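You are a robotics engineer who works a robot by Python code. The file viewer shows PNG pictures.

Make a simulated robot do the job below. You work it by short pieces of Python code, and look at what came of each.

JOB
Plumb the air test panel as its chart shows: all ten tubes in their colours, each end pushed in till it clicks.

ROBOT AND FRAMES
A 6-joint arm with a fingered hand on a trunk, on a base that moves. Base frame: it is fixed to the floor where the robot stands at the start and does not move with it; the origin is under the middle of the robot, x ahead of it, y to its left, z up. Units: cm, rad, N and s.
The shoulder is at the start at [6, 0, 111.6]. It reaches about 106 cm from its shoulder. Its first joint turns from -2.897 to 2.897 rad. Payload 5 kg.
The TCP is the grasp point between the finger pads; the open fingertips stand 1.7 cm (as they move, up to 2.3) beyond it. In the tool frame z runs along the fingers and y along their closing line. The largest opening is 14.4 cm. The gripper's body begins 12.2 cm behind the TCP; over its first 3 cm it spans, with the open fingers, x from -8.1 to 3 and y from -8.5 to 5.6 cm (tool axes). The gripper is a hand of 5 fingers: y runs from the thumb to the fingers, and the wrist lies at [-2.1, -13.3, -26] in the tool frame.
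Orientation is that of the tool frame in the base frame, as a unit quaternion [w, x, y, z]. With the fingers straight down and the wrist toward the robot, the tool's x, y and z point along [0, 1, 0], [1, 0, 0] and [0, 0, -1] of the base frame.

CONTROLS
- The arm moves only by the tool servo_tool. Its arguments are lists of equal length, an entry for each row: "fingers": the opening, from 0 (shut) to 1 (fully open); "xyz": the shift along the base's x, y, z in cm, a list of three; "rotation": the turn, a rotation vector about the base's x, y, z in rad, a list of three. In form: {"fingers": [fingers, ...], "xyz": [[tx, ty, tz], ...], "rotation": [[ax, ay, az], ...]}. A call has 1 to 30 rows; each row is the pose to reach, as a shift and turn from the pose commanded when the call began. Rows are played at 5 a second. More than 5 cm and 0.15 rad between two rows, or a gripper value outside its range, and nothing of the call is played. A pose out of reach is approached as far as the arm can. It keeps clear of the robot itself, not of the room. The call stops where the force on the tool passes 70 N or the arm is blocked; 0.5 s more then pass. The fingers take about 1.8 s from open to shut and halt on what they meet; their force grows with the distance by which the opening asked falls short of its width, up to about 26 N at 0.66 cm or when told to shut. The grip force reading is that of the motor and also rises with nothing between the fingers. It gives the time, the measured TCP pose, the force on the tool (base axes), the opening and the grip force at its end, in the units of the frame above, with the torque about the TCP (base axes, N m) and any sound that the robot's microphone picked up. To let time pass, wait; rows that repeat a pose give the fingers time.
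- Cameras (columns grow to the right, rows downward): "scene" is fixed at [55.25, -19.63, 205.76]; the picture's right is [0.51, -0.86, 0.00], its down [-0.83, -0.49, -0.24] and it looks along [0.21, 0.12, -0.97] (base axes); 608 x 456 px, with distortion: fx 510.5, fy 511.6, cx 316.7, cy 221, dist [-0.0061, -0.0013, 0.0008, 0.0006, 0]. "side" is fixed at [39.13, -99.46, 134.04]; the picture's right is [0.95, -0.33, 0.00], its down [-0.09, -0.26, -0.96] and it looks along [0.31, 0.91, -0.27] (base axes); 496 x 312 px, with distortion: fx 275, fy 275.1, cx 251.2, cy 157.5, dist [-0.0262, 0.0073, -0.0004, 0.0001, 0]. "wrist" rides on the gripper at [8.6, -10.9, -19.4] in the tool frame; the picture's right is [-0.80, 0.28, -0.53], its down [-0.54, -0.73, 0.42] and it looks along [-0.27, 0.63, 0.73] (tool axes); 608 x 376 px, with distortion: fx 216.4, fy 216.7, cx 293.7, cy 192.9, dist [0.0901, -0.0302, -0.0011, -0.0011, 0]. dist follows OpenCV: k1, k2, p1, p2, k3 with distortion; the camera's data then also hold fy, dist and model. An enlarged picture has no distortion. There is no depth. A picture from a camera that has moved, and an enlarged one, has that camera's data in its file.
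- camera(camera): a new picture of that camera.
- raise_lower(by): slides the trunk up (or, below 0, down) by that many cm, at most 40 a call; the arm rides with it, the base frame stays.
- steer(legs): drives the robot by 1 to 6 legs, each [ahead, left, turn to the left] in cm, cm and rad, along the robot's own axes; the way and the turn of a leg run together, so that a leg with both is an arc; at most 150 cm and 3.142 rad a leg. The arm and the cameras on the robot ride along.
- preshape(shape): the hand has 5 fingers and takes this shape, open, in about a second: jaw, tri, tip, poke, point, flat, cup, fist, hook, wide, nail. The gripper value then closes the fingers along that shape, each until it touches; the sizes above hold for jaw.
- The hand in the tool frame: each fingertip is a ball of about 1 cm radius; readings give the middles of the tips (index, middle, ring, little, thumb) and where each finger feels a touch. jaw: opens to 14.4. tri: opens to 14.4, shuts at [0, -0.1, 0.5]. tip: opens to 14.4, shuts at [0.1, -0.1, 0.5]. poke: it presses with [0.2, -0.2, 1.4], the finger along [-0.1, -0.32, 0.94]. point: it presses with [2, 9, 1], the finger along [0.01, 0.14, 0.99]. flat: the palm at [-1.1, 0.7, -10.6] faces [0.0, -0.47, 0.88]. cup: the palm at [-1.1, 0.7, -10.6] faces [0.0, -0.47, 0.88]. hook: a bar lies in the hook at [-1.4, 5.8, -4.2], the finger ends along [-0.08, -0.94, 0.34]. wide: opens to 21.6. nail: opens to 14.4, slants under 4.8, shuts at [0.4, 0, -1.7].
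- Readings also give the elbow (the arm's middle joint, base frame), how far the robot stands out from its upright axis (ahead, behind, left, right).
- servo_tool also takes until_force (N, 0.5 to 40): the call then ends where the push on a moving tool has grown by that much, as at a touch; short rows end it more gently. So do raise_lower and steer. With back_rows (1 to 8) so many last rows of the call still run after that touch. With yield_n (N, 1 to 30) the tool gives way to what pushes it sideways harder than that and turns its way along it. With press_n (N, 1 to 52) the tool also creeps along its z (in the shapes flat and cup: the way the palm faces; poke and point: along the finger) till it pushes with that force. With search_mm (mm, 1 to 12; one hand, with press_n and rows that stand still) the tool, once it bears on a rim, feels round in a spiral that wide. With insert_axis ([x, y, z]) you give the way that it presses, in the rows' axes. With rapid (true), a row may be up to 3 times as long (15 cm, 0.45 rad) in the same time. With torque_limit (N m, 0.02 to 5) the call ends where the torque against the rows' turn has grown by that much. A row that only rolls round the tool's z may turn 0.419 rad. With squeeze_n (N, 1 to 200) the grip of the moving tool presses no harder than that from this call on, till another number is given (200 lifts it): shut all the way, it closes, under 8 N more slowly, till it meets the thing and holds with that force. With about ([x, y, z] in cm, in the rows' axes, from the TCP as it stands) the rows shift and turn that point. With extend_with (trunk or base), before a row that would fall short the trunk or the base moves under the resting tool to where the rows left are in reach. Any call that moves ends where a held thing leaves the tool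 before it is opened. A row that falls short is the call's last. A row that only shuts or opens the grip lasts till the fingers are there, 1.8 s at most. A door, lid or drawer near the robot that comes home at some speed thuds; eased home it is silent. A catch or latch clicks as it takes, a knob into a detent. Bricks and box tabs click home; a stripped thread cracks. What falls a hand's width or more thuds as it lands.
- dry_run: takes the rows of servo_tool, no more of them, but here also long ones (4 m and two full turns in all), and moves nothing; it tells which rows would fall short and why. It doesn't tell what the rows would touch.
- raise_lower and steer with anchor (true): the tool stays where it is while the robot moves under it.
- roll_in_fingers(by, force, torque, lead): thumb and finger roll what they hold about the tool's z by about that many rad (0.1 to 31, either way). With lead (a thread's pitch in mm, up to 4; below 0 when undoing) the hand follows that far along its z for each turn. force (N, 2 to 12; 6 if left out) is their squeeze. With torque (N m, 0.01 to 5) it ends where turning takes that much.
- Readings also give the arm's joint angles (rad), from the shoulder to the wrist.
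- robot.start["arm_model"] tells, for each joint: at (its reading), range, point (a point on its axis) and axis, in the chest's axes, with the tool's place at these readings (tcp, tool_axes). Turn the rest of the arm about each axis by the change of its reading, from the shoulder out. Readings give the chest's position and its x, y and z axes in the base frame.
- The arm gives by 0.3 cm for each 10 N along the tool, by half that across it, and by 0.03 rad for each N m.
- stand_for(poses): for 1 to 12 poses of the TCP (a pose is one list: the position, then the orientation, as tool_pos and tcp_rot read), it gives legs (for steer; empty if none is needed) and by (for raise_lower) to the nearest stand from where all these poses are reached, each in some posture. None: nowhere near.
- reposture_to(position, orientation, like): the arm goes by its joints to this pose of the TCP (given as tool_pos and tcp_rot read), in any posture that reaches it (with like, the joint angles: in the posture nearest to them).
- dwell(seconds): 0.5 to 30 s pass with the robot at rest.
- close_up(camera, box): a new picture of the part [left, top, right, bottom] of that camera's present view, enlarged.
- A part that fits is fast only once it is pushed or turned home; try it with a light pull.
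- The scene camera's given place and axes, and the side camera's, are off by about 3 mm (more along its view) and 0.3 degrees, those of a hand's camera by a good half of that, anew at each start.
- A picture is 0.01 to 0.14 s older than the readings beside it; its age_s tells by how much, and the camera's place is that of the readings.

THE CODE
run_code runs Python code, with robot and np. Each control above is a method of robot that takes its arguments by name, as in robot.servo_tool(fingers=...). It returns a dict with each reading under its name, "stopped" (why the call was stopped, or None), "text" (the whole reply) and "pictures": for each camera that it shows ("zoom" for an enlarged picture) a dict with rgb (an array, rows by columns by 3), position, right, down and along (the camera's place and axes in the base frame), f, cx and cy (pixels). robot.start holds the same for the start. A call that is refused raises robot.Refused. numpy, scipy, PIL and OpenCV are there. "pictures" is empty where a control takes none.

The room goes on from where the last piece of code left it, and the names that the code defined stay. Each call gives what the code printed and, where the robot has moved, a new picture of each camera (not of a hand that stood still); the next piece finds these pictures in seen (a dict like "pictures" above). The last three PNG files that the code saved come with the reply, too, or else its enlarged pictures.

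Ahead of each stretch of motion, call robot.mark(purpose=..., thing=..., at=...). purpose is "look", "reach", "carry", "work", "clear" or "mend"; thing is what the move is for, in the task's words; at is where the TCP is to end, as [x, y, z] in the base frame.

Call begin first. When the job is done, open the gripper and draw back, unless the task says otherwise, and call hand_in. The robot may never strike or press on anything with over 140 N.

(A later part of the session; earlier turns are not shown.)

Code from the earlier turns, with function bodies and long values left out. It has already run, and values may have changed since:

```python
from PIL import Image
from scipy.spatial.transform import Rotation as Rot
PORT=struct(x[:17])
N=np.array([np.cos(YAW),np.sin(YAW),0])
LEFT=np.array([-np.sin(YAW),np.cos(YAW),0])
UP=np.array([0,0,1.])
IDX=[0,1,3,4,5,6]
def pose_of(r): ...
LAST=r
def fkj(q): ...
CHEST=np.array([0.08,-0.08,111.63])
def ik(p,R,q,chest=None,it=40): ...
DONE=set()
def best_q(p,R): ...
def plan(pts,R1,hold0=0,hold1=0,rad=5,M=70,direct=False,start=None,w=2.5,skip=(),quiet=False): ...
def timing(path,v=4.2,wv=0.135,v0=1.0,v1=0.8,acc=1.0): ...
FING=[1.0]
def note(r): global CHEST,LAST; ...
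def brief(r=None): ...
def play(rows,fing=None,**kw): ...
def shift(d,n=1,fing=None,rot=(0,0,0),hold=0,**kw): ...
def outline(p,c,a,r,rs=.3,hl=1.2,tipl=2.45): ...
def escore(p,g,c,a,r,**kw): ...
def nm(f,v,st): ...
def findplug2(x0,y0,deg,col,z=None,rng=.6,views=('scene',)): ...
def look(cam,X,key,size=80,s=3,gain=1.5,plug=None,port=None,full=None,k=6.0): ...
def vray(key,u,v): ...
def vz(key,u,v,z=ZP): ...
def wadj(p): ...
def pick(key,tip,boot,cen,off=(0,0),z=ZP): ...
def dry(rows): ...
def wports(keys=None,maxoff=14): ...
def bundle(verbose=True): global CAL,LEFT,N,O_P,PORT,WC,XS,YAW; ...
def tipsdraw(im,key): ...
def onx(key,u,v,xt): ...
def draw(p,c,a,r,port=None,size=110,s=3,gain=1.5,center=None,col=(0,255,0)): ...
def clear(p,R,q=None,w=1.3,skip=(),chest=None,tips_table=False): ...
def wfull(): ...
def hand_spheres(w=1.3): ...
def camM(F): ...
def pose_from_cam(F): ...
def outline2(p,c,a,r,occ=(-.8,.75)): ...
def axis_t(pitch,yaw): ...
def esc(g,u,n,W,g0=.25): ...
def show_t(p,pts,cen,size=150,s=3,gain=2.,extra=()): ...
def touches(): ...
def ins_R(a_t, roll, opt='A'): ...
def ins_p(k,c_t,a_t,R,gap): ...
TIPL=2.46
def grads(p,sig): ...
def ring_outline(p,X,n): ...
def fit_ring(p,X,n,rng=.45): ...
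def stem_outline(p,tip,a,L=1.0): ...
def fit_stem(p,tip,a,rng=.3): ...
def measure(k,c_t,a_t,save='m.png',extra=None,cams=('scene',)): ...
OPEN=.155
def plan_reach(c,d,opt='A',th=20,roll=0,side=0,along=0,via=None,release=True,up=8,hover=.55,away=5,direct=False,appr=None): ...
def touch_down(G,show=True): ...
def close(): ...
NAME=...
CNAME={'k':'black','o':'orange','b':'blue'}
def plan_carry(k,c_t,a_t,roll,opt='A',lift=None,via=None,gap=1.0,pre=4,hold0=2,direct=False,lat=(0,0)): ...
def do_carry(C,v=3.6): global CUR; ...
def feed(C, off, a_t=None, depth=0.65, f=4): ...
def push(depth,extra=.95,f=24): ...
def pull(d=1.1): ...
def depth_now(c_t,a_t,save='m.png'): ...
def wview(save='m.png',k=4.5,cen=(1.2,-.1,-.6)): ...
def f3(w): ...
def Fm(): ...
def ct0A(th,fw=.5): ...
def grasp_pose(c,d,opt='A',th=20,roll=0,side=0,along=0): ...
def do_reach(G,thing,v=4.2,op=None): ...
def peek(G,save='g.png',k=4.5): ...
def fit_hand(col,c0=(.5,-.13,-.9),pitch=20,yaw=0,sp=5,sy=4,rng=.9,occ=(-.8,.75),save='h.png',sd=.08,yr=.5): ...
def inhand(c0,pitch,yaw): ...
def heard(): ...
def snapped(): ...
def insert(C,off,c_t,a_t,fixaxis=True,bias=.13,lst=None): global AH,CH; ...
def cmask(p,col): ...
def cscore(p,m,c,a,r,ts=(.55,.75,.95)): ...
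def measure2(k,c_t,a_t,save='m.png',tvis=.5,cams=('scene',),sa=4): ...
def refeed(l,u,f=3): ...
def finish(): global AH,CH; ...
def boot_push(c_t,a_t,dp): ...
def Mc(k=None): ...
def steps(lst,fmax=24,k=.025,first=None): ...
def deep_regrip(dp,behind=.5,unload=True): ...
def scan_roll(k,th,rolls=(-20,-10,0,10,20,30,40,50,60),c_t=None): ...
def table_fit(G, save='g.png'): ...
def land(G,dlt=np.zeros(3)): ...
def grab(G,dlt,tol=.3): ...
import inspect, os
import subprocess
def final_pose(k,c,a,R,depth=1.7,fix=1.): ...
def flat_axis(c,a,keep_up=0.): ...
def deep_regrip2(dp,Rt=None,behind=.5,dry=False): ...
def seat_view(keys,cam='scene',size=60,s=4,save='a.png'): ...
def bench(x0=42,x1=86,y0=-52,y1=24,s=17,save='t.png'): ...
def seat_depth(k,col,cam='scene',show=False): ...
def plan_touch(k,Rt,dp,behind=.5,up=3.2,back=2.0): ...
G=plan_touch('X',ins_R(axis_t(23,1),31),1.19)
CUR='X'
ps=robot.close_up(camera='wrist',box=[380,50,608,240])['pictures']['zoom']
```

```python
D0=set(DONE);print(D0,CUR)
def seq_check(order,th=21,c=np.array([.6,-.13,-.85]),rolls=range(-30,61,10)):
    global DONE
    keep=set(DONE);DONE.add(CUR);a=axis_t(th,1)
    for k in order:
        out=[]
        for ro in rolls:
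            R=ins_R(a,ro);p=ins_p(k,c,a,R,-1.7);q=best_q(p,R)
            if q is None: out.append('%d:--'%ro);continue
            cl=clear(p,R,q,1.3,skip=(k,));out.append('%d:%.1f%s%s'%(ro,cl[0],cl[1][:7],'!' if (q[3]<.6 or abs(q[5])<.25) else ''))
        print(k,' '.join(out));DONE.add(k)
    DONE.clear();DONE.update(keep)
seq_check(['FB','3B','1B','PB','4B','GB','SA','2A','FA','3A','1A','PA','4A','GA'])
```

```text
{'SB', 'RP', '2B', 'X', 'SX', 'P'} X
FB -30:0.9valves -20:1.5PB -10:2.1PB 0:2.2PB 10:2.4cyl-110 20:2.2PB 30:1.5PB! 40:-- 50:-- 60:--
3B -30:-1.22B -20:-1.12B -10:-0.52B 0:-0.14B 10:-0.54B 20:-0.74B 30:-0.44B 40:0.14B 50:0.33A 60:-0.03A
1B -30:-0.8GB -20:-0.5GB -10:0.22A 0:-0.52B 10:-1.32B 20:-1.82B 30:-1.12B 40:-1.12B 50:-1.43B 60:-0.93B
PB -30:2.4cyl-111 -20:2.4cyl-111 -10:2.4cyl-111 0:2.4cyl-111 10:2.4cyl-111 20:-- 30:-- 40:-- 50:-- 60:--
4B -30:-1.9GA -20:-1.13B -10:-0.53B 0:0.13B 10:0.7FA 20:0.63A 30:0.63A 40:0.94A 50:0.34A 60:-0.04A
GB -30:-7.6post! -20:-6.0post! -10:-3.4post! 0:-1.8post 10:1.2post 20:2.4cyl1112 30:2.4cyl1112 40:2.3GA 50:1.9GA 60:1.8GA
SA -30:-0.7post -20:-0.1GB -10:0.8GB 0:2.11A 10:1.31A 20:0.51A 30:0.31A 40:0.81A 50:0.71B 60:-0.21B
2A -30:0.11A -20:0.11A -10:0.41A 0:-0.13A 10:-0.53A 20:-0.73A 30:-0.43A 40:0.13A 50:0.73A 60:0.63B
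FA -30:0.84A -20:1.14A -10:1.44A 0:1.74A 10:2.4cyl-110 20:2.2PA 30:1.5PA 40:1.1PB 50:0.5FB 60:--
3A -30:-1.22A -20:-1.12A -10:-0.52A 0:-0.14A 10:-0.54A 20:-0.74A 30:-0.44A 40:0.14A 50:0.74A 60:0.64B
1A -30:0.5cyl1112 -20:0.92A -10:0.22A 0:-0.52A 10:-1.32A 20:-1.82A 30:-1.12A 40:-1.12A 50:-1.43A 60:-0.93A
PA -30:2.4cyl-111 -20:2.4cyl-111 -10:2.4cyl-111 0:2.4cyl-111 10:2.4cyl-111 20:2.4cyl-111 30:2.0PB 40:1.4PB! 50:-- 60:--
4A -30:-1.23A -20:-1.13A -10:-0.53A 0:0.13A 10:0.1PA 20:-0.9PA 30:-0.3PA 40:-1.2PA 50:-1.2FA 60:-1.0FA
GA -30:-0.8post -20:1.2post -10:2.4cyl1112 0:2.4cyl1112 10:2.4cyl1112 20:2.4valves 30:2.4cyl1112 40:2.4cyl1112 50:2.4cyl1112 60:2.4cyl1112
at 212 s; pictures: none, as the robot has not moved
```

```python
seq_check(['1B','PB','FB','3B','4B','GB','SA','FA','1A','2A','3A','4A','PA','GA'],rolls=(-25,-20,-15,-10,-5,0,10,20,30,35,40,45,50,55,60,65))
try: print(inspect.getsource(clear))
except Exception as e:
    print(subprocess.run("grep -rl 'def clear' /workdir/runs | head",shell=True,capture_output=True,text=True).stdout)
```

```text
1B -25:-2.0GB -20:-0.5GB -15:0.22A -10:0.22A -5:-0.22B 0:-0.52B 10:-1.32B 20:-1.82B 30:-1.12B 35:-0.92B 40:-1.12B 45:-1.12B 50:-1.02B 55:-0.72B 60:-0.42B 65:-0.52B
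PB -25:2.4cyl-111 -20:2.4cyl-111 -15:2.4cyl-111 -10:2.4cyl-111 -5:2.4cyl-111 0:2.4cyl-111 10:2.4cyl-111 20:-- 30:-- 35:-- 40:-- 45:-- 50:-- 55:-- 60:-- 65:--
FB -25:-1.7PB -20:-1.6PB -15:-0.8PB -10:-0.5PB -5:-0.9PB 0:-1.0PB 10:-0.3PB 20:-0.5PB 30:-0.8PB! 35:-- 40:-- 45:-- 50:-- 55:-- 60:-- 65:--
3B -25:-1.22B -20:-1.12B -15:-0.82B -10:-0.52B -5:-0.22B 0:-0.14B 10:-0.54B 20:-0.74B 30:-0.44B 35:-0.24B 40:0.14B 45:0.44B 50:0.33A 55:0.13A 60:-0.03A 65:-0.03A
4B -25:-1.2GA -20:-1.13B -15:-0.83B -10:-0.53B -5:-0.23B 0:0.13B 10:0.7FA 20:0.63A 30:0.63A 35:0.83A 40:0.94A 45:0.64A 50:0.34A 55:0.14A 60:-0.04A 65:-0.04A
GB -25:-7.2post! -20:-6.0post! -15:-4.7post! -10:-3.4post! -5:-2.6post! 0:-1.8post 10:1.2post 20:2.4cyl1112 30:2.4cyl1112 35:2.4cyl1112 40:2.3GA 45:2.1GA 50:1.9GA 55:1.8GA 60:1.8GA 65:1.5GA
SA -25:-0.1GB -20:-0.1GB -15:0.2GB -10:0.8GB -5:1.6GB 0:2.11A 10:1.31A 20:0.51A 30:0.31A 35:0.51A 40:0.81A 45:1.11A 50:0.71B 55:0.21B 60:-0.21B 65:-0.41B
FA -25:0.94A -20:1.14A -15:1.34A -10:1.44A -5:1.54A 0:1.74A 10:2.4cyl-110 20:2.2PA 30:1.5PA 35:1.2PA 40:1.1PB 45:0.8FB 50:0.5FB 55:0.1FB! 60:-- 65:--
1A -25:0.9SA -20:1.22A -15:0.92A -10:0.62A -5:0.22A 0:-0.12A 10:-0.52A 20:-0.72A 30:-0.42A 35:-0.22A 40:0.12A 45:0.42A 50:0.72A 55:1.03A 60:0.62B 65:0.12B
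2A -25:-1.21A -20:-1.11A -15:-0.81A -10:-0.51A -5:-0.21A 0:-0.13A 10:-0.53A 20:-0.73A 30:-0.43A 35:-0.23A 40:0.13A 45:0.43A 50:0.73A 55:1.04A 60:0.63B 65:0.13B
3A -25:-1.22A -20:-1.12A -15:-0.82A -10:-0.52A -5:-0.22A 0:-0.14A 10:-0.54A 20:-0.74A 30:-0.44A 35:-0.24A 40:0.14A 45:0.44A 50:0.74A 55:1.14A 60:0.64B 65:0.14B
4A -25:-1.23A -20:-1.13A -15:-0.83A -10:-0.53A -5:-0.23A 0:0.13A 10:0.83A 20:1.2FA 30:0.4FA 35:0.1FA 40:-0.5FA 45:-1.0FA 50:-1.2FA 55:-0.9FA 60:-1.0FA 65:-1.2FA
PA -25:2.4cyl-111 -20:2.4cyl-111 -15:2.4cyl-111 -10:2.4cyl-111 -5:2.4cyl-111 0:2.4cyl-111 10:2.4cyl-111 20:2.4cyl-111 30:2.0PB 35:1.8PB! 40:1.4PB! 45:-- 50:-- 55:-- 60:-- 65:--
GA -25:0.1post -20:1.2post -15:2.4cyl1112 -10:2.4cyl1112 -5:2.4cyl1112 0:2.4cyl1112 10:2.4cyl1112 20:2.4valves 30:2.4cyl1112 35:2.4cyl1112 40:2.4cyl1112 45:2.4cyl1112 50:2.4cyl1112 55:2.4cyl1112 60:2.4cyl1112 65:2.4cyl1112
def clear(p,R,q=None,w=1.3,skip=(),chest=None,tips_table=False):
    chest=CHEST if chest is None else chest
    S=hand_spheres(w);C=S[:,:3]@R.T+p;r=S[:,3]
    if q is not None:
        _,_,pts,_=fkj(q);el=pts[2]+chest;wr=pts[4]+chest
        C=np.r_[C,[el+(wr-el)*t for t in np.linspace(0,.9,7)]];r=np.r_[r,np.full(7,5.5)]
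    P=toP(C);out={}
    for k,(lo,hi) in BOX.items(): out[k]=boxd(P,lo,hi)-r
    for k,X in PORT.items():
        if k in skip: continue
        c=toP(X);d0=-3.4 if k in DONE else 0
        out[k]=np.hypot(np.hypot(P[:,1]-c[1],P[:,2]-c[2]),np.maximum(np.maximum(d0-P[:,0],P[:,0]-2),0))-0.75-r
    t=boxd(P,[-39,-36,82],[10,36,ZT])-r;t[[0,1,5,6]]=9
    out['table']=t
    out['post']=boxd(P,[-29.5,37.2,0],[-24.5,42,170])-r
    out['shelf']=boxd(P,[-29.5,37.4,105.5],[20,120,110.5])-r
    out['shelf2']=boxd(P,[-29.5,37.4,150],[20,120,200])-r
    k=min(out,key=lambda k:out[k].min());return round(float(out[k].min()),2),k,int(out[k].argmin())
at 212 s; pictures: none, as the robot has not moved
```

```python
COL='o'
c,d,sc,im=findplug2(61.4,-44.6,-95,'o');print(c,d,sc)
cb,db,sc,im2=findplug2(64.8,-45.6,-106,'o');print(cb,db,sc)
Image.fromarray(np.hstack([im,im2])).save('a.png')
for ro,dd in((8,d),(8,d+8),(6,d+5)):
    G=plan_reach(c,dd,'A',20,ro,side=0,up=6,away=6,via=[[68,-27,96]],hover=.8)
for p,R,q in G['path'][::12]: print(p.round(1),(R@axis_t(20,0)).round(2),q[IDX].round(2),clear(p,R,q,2.3,skip=('X',)))
print(hand_spheres(2.3).round(1))
```

```text
[ 61.479 -44.599  86.52 ] -95.67443918851073 0.418721902368231
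[ 64.834 -45.594  86.52 ] -106.96669506485738 0.4558839919590393
{'ok': True, 'L': np.float64(42.0), 'rot': 1.69, 'margin': np.float64(0.63), 'j6min': np.float64(0.81), 'j4min': np.float64(0.67), 'clear': (1.29, '2B', 3), 'at': 0.0, 'q': array([ 0.48,  1.2 ,  0.68, -1.13,  2.03,  2.27])}
at grasp (1.69, 'table', 10)
{'ok': True, 'L': np.float64(42.0), 'rot': 1.55, 'margin': np.float64(0.7), 'j6min': np.float64(0.81), 'j4min': np.float64(0.86), 'clear': (1.29, '2B', 3), 'at': 0.0, 'q': array([ 0.47,  1.1 ,  0.86, -1.08,  1.84,  2.3 ])}
at grasp (1.69, 'table', 10)
{'ok': True, 'L': np.float64(42.0), 'rot': 1.61, 'margin': np.float64(0.68), 'j6min': np.float64(0.81), 'j4min': np.float64(0.72), 'clear': (1.29, '2B', 3), 'at': 0.0, 'q': array([ 0.47,  1.18,  0.73, -1.15,  1.99,  2.23])}
at grasp (1.89, 'table', 10)
[ 81.8 -18.1  90.6] [ 1.   -0.08  0.05] [ 0.27  0.8   1.28 -0.32  0.84  1.42] (1.29, '2B', 3)
[ 77.5 -18.7  92.5] [ 0.99 -0.1   0.02] [ 0.3   0.68  1.42 -0.33  0.85  1.42] (2.6, '2B', 2)
[ 74.5 -19.2  93.4] [ 0.98 -0.17 -0.04] [ 0.3   0.62  1.47 -0.39  0.94  1.48] (4.87, '2B', 2)
[ 72.  -21.5  94.3] [ 0.95 -0.29 -0.11] [ 0.32  0.6   1.46 -0.48  1.06  1.55] (7.67, '2B', 2)
[ 70.2 -23.9  95. ] [ 0.9  -0.4  -0.15] [ 0.33  0.61  1.43 -0.57  1.19  1.63] (7.93, 'PA', 31)
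[ 68.4 -26.9  95.5] [ 0.81 -0.55 -0.19] [ 0.35  0.64  1.37 -0.68  1.34  1.72] (7.96, 'PA', 31)
[ 67.  -29.6  95.3] [ 0.71 -0.67 -0.21] [ 0.36  0.69  1.29 -0.78  1.48  1.8 ] (8.09, 'PA', 31)
[ 65.8 -32.8  94.5] [ 0.56 -0.8  -0.21] [ 0.37  0.77  1.18 -0.89  1.63  1.9 ] (8.09, 'PB', 31)
[ 64.7 -35.7  93.8] [ 0.41 -0.89 -0.17] [ 0.39  0.86  1.07 -0.98  1.77  1.98] (6.97, 'PB', 31)
[ 63.5 -38.8  93. ] [ 0.25 -0.96 -0.11] [ 0.41  0.95  0.96 -1.07  1.89  2.06] (7.02, 'PA', 30)
[ 62.4 -41.8  92.2] [ 0.1  -0.99 -0.05] [ 0.44  1.03  0.84 -1.14  1.99  2.12] (5.81, 'PA', 30)
[ 61.5 -44.3  90.4] [-0.01 -1.   -0.  ] [ 0.47  1.13  0.72 -1.2   2.07  2.17] (5.21, 'PA', 30)
[[  0.3  -2.2  -1.8   1.2]
 [  0.3  -3.8  -2.7   1.2]
 [  0.3  -5.4  -3.6   1.4]
 [  0.5  -6.   -6.1   1.4]
 [  0.7  -6.6  -8.8   1.8]
 [  0.4   2.2  -1.7   1. ]
 [  0.6   4.4  -2.4   1.2]
 [  0.9   5.8  -5.6   1.2]
 [  1.    5.   -8.2   1.2]
 [  1.2   3.8 -10.8   1.5]
 [ -1.6   5.1  -4.9   1.3]
 [ -1.5   3.   -4.8   1.1]
 [ -1.4   0.9  -4.8   1.2]
 [ -1.3  -0.5  -6.7   1. ]
 [ -4.1   4.   -5.8   1.3]
 [ -3.8   0.2  -5.6   1.2]
 [ -4.    2.   -5.7   1.1]
 [ -6.3   2.6  -7.1   1.3]
 [ -5.6  -0.2  -6.7   1.2]
 [ -6.5   2.9  -9.5   1.2]
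 [ -6.6   3.1 -11.8   1.5]
 [ -4.1   4.   -8.5   1.2]
 [ -4.1   3.8 -11.    1.5]
 [ -1.6   4.6  -8.    1.2]
 [ -1.6   4.  -10.5   1.5]
 [  0.    0.  -13.    2.8]
 [ -5.    0.  -14.    2.8]
 [  0.5  -5.5 -12.5   2.7]
 [ -5.   -4.  -16.    3. ]
 [ -2.1  -9.1 -20.4   4.6]
 [ -2.1 -13.3 -26.    5.5]
 [  9.2 -11.6 -20.7   2.2]
 [  5.  -10.5 -20.5   1.5]]
at 212 s; pictures: a.png
```

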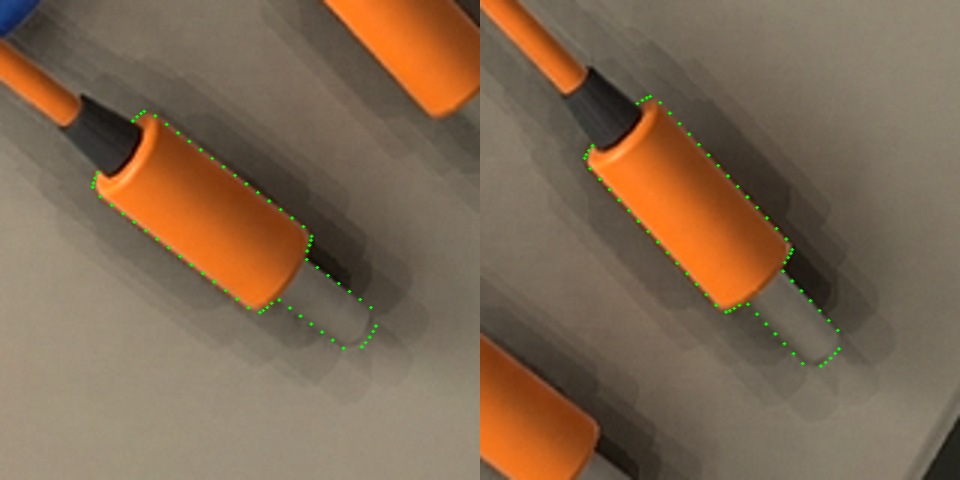

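```python
def do_reach(G,thing,v=4.2,op=None):
    assert G['info']['ok'] and G['info']['margin']>0.02
    rows=timing(G['path'],v=v,v0=.8,v1=.5,acc=.8);op=op or OPEN
    if G['release']:
        robot.mark(purpose='clear',thing='tube end in '+NAME[CUR],at=rows[4][0].tolist())
        F=-Fm()@N;ro=G.get('rel',OPEN)
        if F>4:
            u=(-N*F*.04).tolist();note(robot.servo_tool(fingers=[0,ro],xyz=[u,u],rotation=[[0,0,0]]*2));FING[0]=ro
        else: shift([0,0,0],n=1,fing=ro)
        DONE.add(CUR)
    robot.mark(purpose='reach',thing=thing,at=G['pg'].tolist())
    play(rows,fing=[FING[0]]*5+[op]*(len(rows)-5));brief()
G=plan_reach(c,d+3,'A',20,7,side=-.1,up=6,away=6,via=[[68,-27,96]],hover=.8);G['side']=-.1
do_reach(G,'orange tube end')
dlt=table_fit(G)
```

```text
{'ok': True, 'L': np.float64(42.0), 'rot': 1.64, 'margin': np.float64(0.68), 'j6min': np.float64(0.81), 'j4min': np.float64(0.71), 'clear': (1.29, '2B', 3), 'at': 0.0, 'q': array([ 0.47,  1.18,  0.72, -1.14,  1.99,  2.26])}
at grasp (1.79, 'table', 10)
t 217.4 p [61.22, -44.39, 86.46] F [0.3, -0.3, 0.3] w 2.32 g 0.0 tips [0.31, 2.19, -1.6] [0.32, -2.22, -1.81] q [0.473, 1.176, 0.0, 0.731, -1.14, 1.993, 2.26] stop None ["joints allow a turn about the tool's z of: [1.047, -2.618]"]
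in hand c [ 0.149 -0.03  -0.061] pitch 20.2 yaw -0.4 score 0.685
offset fwd,left -0.11 -0.15
at 217 s; pictures: scene, wrist, side, g.png
```

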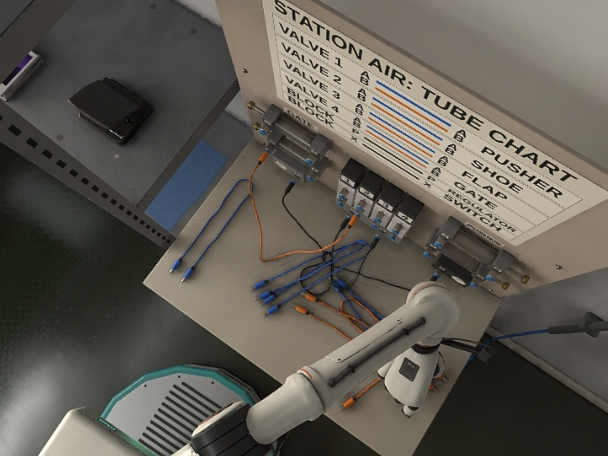

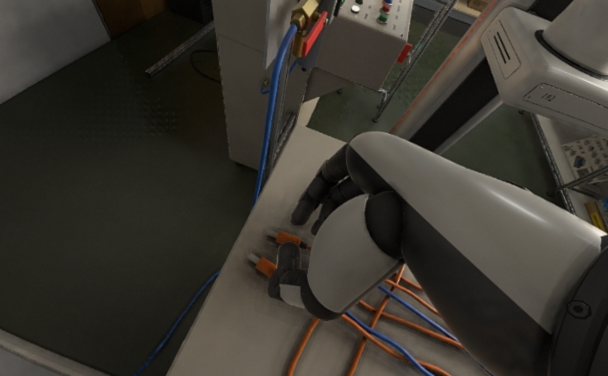

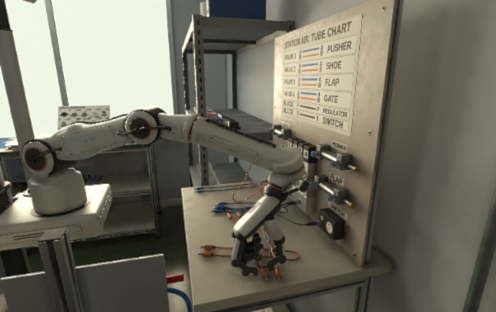

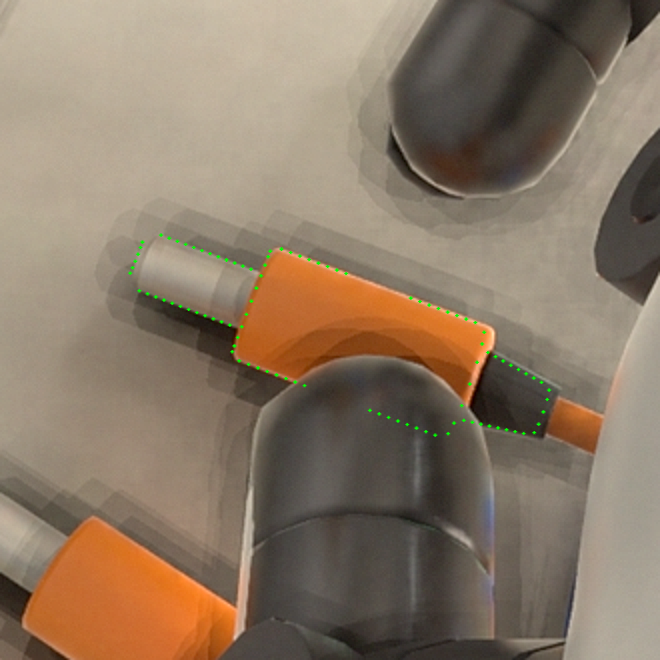

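```python
r_=grab(G,dlt*.7)
```

```text
t 218.9 p [61.19, -44.41, 85.66] F [-0.4, -0.4, -0.5] w 2.3 g 0.1 tips [0.31, 2.19, -1.6] [0.32, -2.22, -1.81] q [0.475, 1.182, 0.0, 0.74, -1.131, 1.976, 2.274] stop stopped in row 5: the force on the tool changed by as much as was asked; the commanded pose now lies on the row's line, as far along as the tool got ['touch: [[-0.49, 2.68, -0.8], -, -, -, -]', "joints allow a turn about the tool's z of: [1.047, -2.618]", "stopped in row 5: the force on the tool changed by as much as was asked; the commanded pose now lies on the row's line, as far along as the tool got"]
plan z 85.6
t 221.6 p [61.14, -44.34, 85.62] F [-0.5, -0.4, 2.2] w 0.5 g 5.8 tips [0.53, 1.15, -1.59] [0.32, -1.54, -1.79] q [0.473, 1.18, 0.0, 0.745, -1.127, 1.97, 2.281] stop None ['mean force: [0.16, -0.68, 1.99]', 'touch: [[0.3, 0.29, -1.1], -, -, -, [0.17, -0.65, -1.08]]', "joints allow a turn about the tool's z of: [1.047, -2.618]"]
in hand c [ 0.503 -0.145 -0.89 ] pitch 19.7 yaw 0.9 score 0.727
at 222 s; pictures: scene, wrist, side, h.png
```

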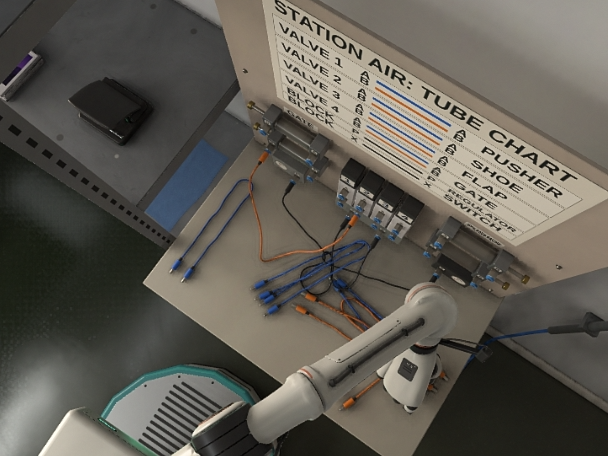

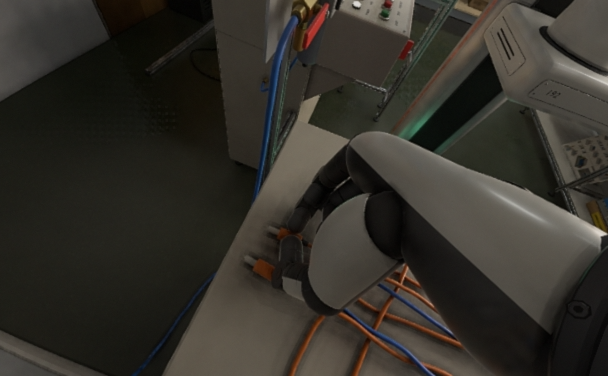

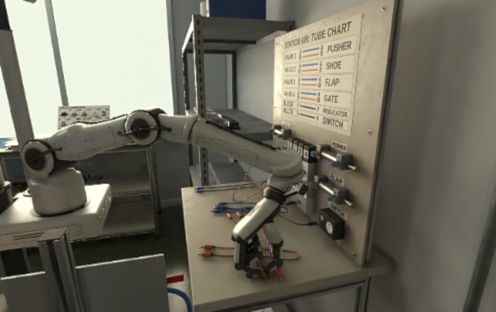

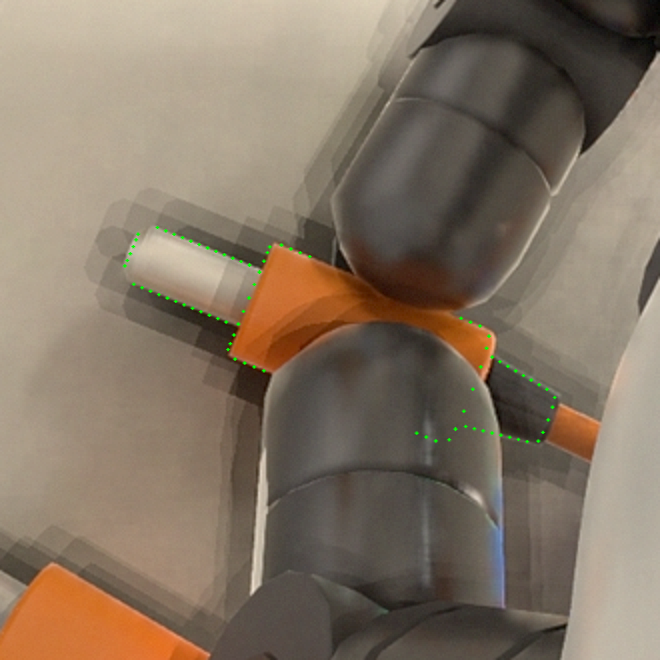

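```python
def vis(p,R,q,X,cam=np.array([55.25,-19.63,205.76]),w=1.3):
    S=hand_spheres(w);S=S[S[:,2]<-3]
    S=np.r_[S,[[9.2-t*1.5,-11.6+t*.25,-20.7,.8] for t in range(7)]]
    Cc=S[:,:3]@R.T+p;r=S[:,3]
    _,_,pts,_=fkj(q);el=pts[2]+CHEST;wr=pts[4]+CHEST
    Cc=np.r_[Cc,[el+(wr-el)*t for t in np.linspace(0,1,12)]];r=np.r_[r,np.full(12,5.)]
    d=cam-X;d/=np.linalg.norm(d);v=Cc-X;dist=np.linalg.norm(v-np.outer(v@d,d),axis=1)-r
    return round(float(dist.min()),1),int(dist.argmin())
def rolls_for(k,c_t,a_t,rolls,gap=.8):
    for ro in rolls:
        R=ins_R(a_t,ro);p=ins_p(k,c_t,a_t,R,-1.7);q=best_q(p,R)
        if q is None: print(ro,'--');continue
        p0=ins_p(k,c_t,a_t,R,gap);q0,_=ik(p0,R,q)
        print(ro,clear(p,R,q,1.3,skip=(k,)),clear(p-N*.6,R,q,2.3,skip=(k,)),'vis',vis(p0,R,q0,PORT[k]-N*1.2),vis(p0,R,q0,PORT[k]),q[IDX].round(2))
c_t,a_t=r_
rolls_for('X',c_t,a_t,[30]);rolls_for('SX',c_t,a_t,[29])
rolls_for('FB',c_t,a_t,[-20,-10,-5,0,5,10,15,20,25])
```

```text
30 (0.58, '3B', 3) (1.24, '3B', 3) vis (-0.6, 28) (-0.9, 28) [ 0.27  0.83  1.18 -0.36  0.96  1.34]
29 (0.33, 'cyl-1112', 31) (0.79, 'cyl-1112', 31) vis (0.6, 2) (1.6, 2) [ 0.48  1.01  0.87 -0.33  1.1   1.05]
-20 (1.18, 'PB', 9) (1.77, 'PB', 9) vis (1.2, 21) (2.2, 21) [ 0.29  0.83  1.16 -1.49  1.05  1.79]
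-10 (1.82, 'PB', 9) (2.33, 'PB', 9) vis (0.9, 21) (1.9, 21) [ 0.34  0.83  1.08 -1.21  1.01  1.6 ]
-5 (1.95, 'PB', 25) (2.53, 'PB', 25) vis (1.1, 21) (2.1, 21) [ 0.37  0.83  1.03 -1.07  1.01  1.49]
0 (1.9, 'PB', 25) (2.49, 'PB', 25) vis (1.5, 21) (2.4, 21) [ 0.39  0.85  0.98 -0.93  1.04  1.37]
5 (2.02, 'PB', 25) (2.59, 'PB', 25) vis (0.9, 23) (1.8, 23) [ 0.42  0.87  0.91 -0.81  1.08  1.26]
10 (2.23, 'cyl-1102b', 0) (2.83, 'PB', 25) vis (0.4, 23) (1.2, 28) [ 0.45  0.9   0.84 -0.71  1.14  1.15]
15 (2.17, 'PB', 27) (2.68, 'PB', 27) vis (-0.2, 28) (-0.8, 28) [ 0.47  0.95  0.75 -0.61  1.21  1.05]
20 (1.89, 'PB', 27) (2.43, 'PB', 27) vis (0.2, 28) (-0.2, 28) [ 0.5   1.    0.63 -0.54  1.31  0.96]
25 (1.64, 'PB', 4) (2.2, 'PB', 4) vis (0.4, 2) (1.4, 2) [ 0.53  1.09  0.48 -0.49  1.45  0.86]
at 222 s; pictures: none, as the robot has not moved
```

```python
C=plan_carry('FB',c_t,a_t,-8,lift=[0,1,6],via=[[68,-40,99]],gap=.9)
assert C['info']['clear'][0]>1
do_carry(C)
c_t,a_t=inhand(c_t+[.05,0,.03],20,1)
off,c2,a2=measure2('FB',c_t,a_t,tvis=.3)
```

```text
{'ok': True, 'L': np.float64(27.1), 'rot': 1.6, 'margin': np.float64(0.72), 'j6min': np.float64(0.91), 'j4min': np.float64(0.75), 'clear': (1.83, 'table', 10), 'at': 0.0, 'q': array([ 0.36,  0.74,  1.2 , -1.18,  0.95,  1.62])}
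seated (2.02, 'PB', 9)
t 225.7 p [78.35, -40.34, 101.44] F [0.6, 0.2, 0.2] w 0.16 g 11.9 tips [0.93, 1.07, -1.59] [0.2, -1.35, -1.74] q [0.361, 0.747, 0.0, 1.203, -1.171, 0.956, 1.621] stop None ['touch: [[0.5, 0.29, -1.04], -, -, -, [0.2, -0.66, -0.85]]', "joints allow a turn about the tool's z of: [0.698, -0.873]"]
in hand c [ 0.583 -0.098 -0.909] pitch 20.3 yaw 5.7 score 0.683
tip-port wrist only [-0.97 -0.37 -0.03] joint [-1.02 -0.19  0.39] axis deg (left,up) [-3.13  7.49] was [-5.07 -0.03] c [ 0.59 -0.18 -1.03] score 1.65
at 226 s; pictures: scene, wrist, side, m.png
```

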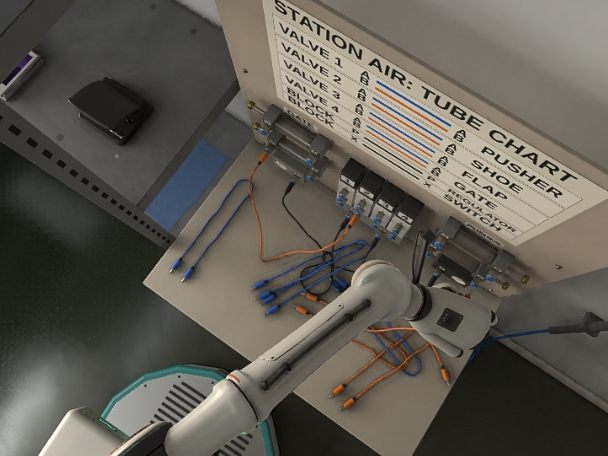

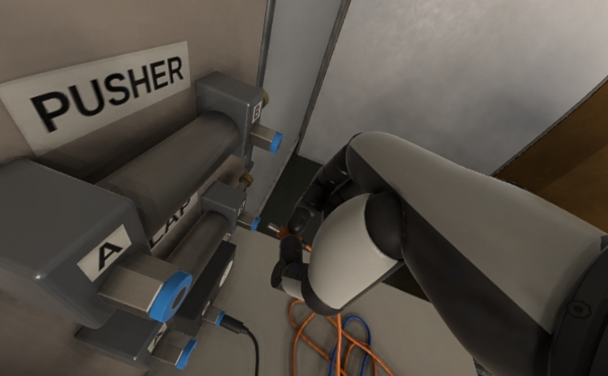

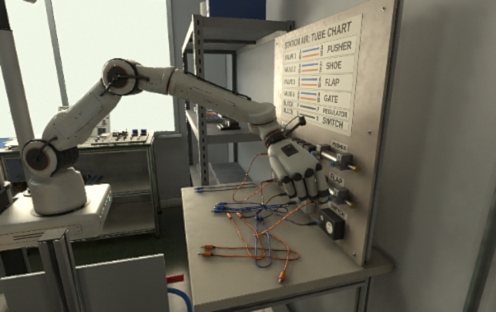

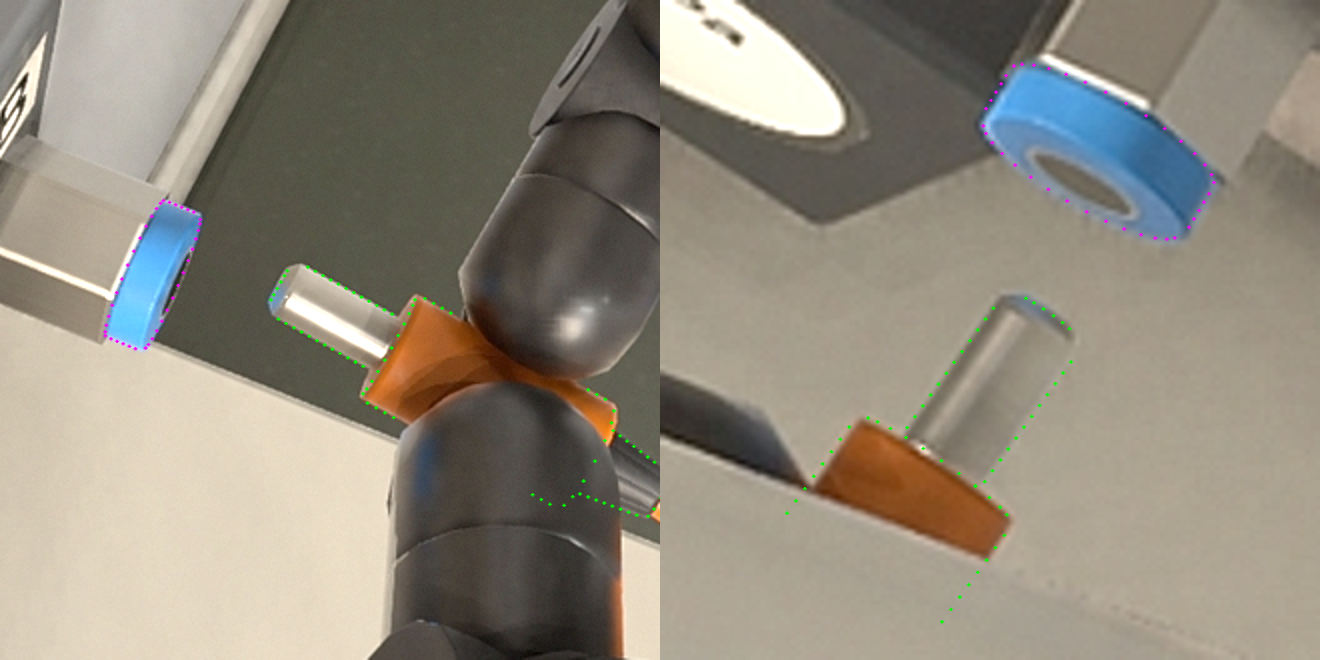

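```python
def close_in(off,c,a,gap=.38,fix=1.):
    robot.mark(purpose='work',thing=CNAME[COL]+' tube end into '+NAME[CUR],at=C['ps'].tolist())
    p,R=pose_of(LAST);w=R@a;ax=np.cross(w,N);s=np.linalg.norm(ax);rv=ax/s*np.arcsin(s)*fix
    p2,R2=final_pose(CUR,c,a,R,fix=fix);q2,ok=ik(p2,R2,np.array(LAST['joint angles']));cl=clear(p2,R2,q2,1.3,skip=(CUR,));print('seated',cl,ok,q2[IDX].round(2))
    assert cl[0]>0 and ok
    ab=R@(c+a*TIPL);cor=-(off-N*(off@N));g1=max(-(off@N)-gap,0)
    m=max(2,int(np.ceil(max(np.linalg.norm(cor)/.3,np.linalg.norm(rv)/.06))));ts=np.arange(1,m+1)/m
    note(robot.servo_tool(fingers=[0]*m,xyz=[(cor*t+N*g1*t*t+ab-Rot.from_rotvec(rv*t).apply(ab)).tolist() for t in ts],rotation=[(rv*t).tolist() for t in ts]));brief()
close_in(off,c2,a2,fix=.8)
off,c2,a2=measure2('FB',c2,a2,tvis=.3)
```

```text
seated (0.99, 'PB', 25) True [ 0.35  0.89  0.94 -1.11  1.11  1.33]
t 227.1 p [78.89, -40.36, 101.47] F [0.8, 0.6, 0.1] w 0.39 g 11.9 tips [0.58, 1.02, -1.56] [0.37, -1.53, -1.83] q [0.356, 0.812, 0.0, 1.066, -1.121, 1.059, 1.395] stop None ['touch: [[0.58, 0.26, -1.34], -, -, -, [0.12, -0.65, -1.03]]', "joints allow a turn about the tool's z of: [0.524, -0.698]"]
tip-port wrist only [-0.3   0.01  0.1 ] joint [-0.28  0.03  0.13] axis deg (left,up) [0.08 2.14] was [-0.49  1.53] c [ 0.61 -0.17 -1.03] score 1.23
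at 227 s; pictures: scene, wrist, side, m.png
```

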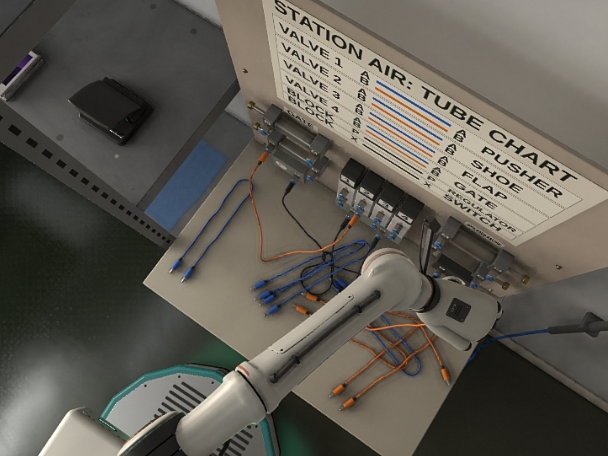

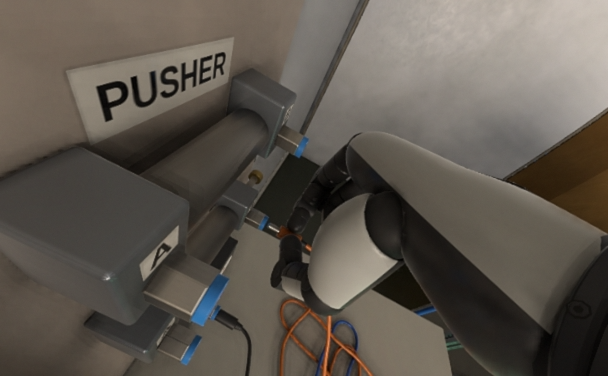

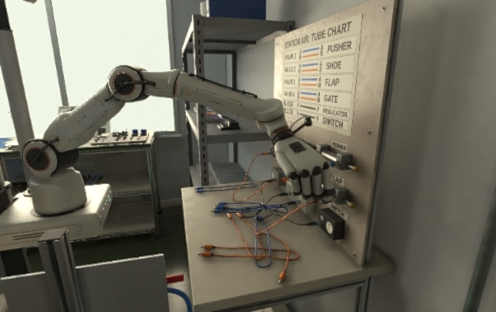

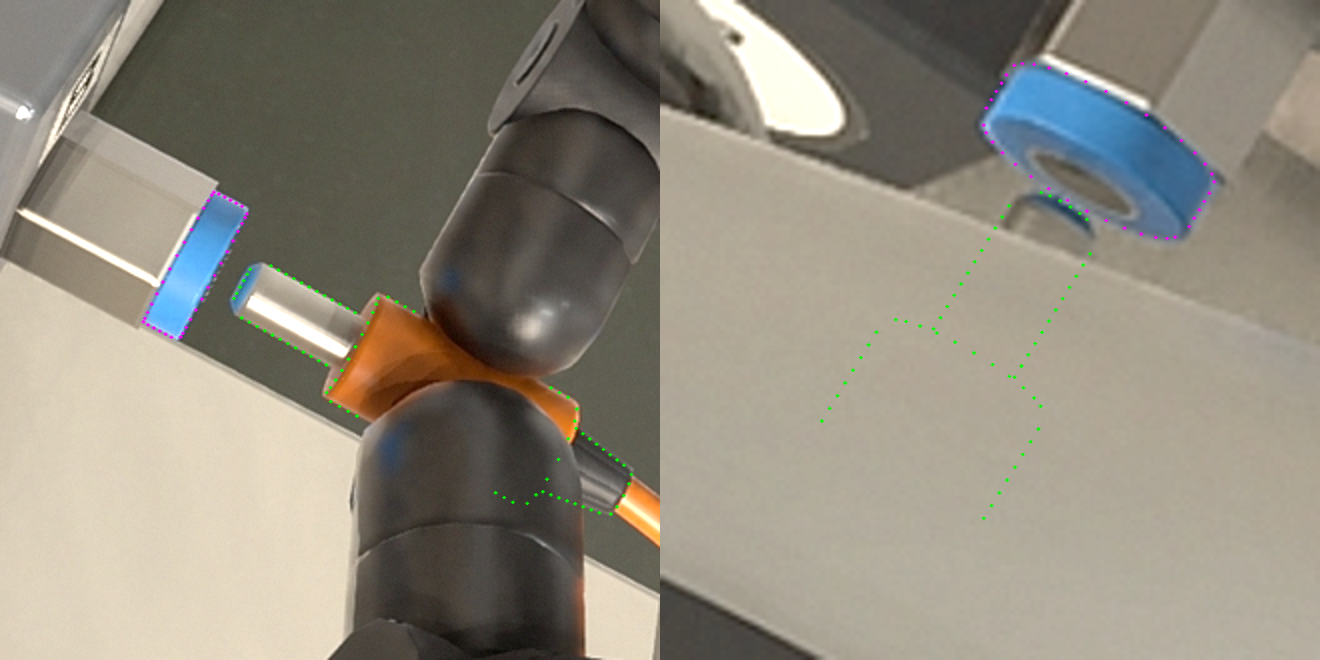

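```python
def steps(lst,fmax=24,k=.025,first=None):
    for i,st in enumerate(lst):
        F=Fm()
        if -F@N>fmax and st>0: break
        p,R=pose_of(LAST);L=max(abs((PORT[CUR]+N*.35-p-R@[.35,0,-.9])@N),1.8)
        lat=np.cross(N,Mc())/L*k if 'mean force' in LAST else np.zeros(3)
        if np.linalg.norm(lat)>.13: lat*=.13/np.linalg.norm(lat)
        if i==0 and first is not None: lat=first
        n=max(1,int(np.ceil(st/.3)))
        shift(N*st+lat,n=n,hold=2)
        print(' step',round(st,2),'lat',f3(lat)[1:],'F',f3(Fm()),'M',f3(Mc())[1:].round(1),'g',LAST['grip_force'],'w',LAST['width'],heard())
        if snapped():
            if -Fm()@N<12: shift(N*.18,n=1,hold=1);print('  home F',f3(Fm()))
            return True
    return False
def pull(d=1.1):
    shift(-N*(d+.08),n=3,hold=2);print('pull F',f3(Fm()),'w',LAST['width'],heard())
off=N*-.28+LEFT*.02+UP*.11
ok=insert(C,off,c2,a2,fixaxis=False,bias=0);print(ok)
```

```text
t 229.0 p [79.68, -40.3, 101.24] F [-0.4, -0.1, 0.7] w 0.31 g 19.5 tips [0.58, 1.02, -1.56] [0.52, -1.49, -1.85] q [0.354, 0.838, 0.0, 1.03, -1.119, 1.07, 1.384] stop stopped in row 6: the force on the tool changed by as much as was asked; the commanded pose now lies on the row's line, as far along as the tool got ['touch: [[0.28, 0.35, -1.13], -, -, -, [0.09, -0.66, -0.93]]', "joints allow a turn about the tool's z of: [0.349, -0.698]", "stopped in row 6: the force on the tool changed by as much as was asked; the commanded pose now lies on the row's line, as far along as the tool got"]
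in hand c [ 0.553 -0.155 -1.076] pitch 10.1 yaw 4.9 score 0.666
tip-port (N,left,up): by pose [ 0.4   0.19 -0.05] wrist [0.38 0.03 0.08] view [-0.02 -0.6  -0.8 ] ring 0.81
both [0.38 0.03 0.08] axis [-0.2   3.97]
 step 0.92 lat [0. 0.] F [-7.58 -0.74  0.73] M [ -2.8 -14.5] g 26.1 w 0.36 []
 step 0.25 lat [ 0.13 -0.02] F [-5.46  0.76  2.11] M [ 3.2 -2.2] g 26.3 w 0.33 []
 step 0.2 lat [0.03 0.04] F [-8.22  0.28  1.65] M [-2.7 -0.4] g 25.5 w 0.33 []
 step 0.2 lat [ 0.   -0.04] F [-11.19   0.23   1.73] M [ 4.  -1.5] g 25.4 w 0.33 []
 step 0.2 lat [0.02 0.06] F [-9.18 -0.06  1.86] M [ 0.9 -1. ] g 26.0 w 0.33 []
NO SNAP
in hand c [ 0.41  -0.188 -1.054] pitch 12.3 yaw 5.1 score 0.339
tip-port (N,left,up): by pose [ 1.6   0.09 -0.06] wrist [ 1.73  0.06 -0.05] view [-0.08 -0.59 -0.8 ] ring 0.52
both [ 1.73  0.06 -0.05] axis [-0.77  2.03]
False
at 234 s; pictures: scene, wrist, side, m.png
```

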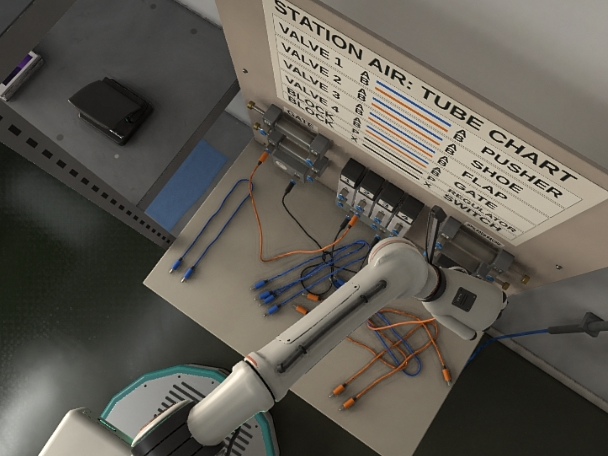

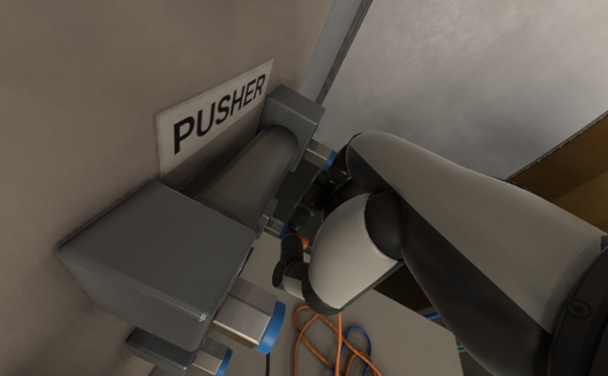

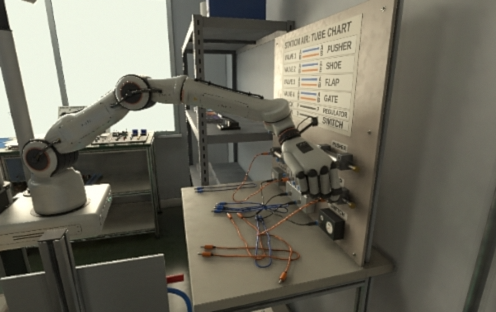

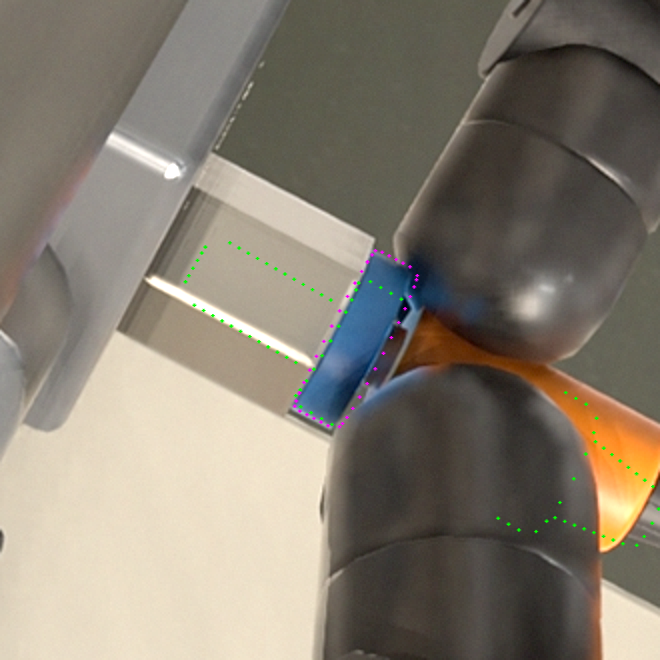

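```python
deep_regrip2(1.05,ins_R(axis_t(16,1),-8));wview()
```

```text
regrip shift [-1.3  -0.08 -0.47] rot [-0.4 -2.2 -2.8] seated (1.37, 'PB', 25) True [ 0.34  0.89  0.96 -1.15  1.1   1.44]
t 236.2 p [80.15, -40.27, 100.76] F [-0.5, -0.7, -0.3] w 2.17 g 0.0 tips [0.34, 2.07, -1.51] [0.32, -2.15, -1.83] q [0.344, 0.853, 0.0, 1.019, -1.147, 1.082, 1.464] stop None ["joints allow a turn about the tool's z of: [0.349, -0.873]"]
at 236 s; pictures: scene, wrist, side, m.png
```

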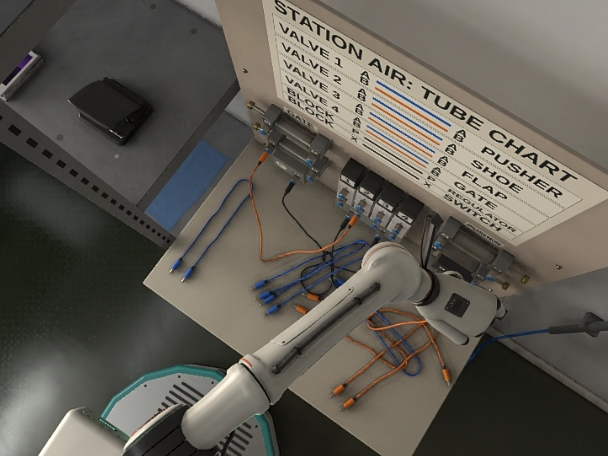

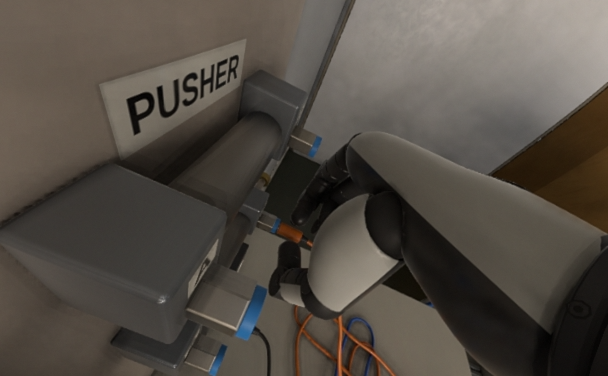

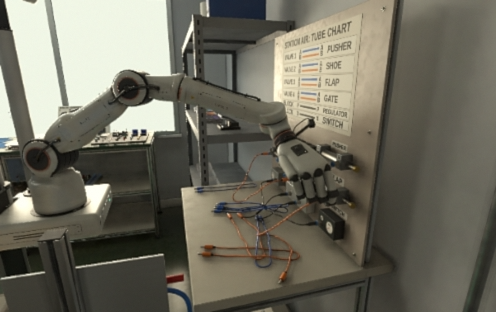

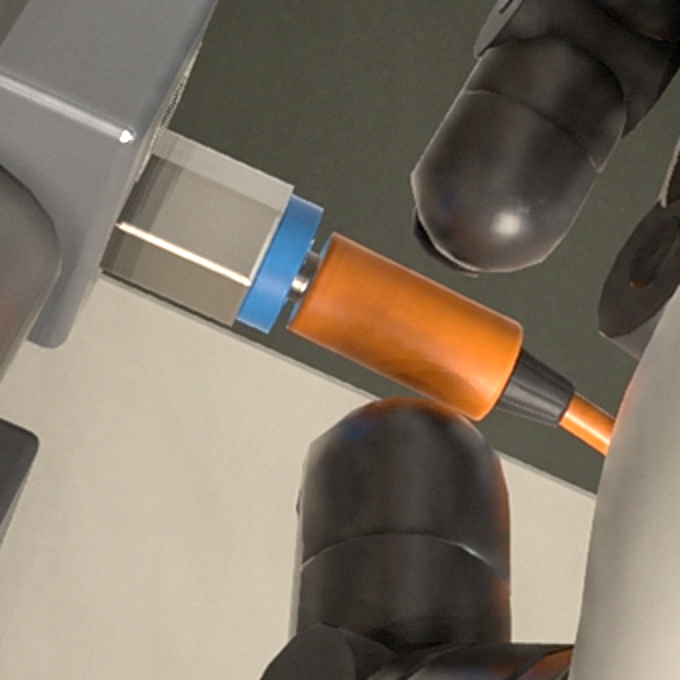

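```python
def push_home(first=.6,lat=None):
    shift(np.zeros(3) if lat is None else lat,n=1,hold=1,fing=0,squeeze_n=200);print('closed w',LAST['width'],'g',LAST['grip_force'],'F',f3(Fm()))
    ok=steps([first,.25,.2,.2,.2,.2])
    if ok: pull(max(-Fm()@N,4)*.042+.15)
    else: print('NO SNAP')
    wview();return ok
push_home(.6,-LEFT*.08)
```

```text
closed w 0.56 g 26.3 F [-1.01 -1.66 -0.2 ]
 step 0.6 lat [0. 0.] F [-11.79  -1.14   0.55] M [  2.2 -11.5] g 26.1 w 0.56 ['heard: snap']
  home F [-14.75  -1.34   0.8 ]
pull F [ 1.61 -2.47  0.22] w 0.56 []
at 241 s; pictures: scene, wrist, side, m.png
```

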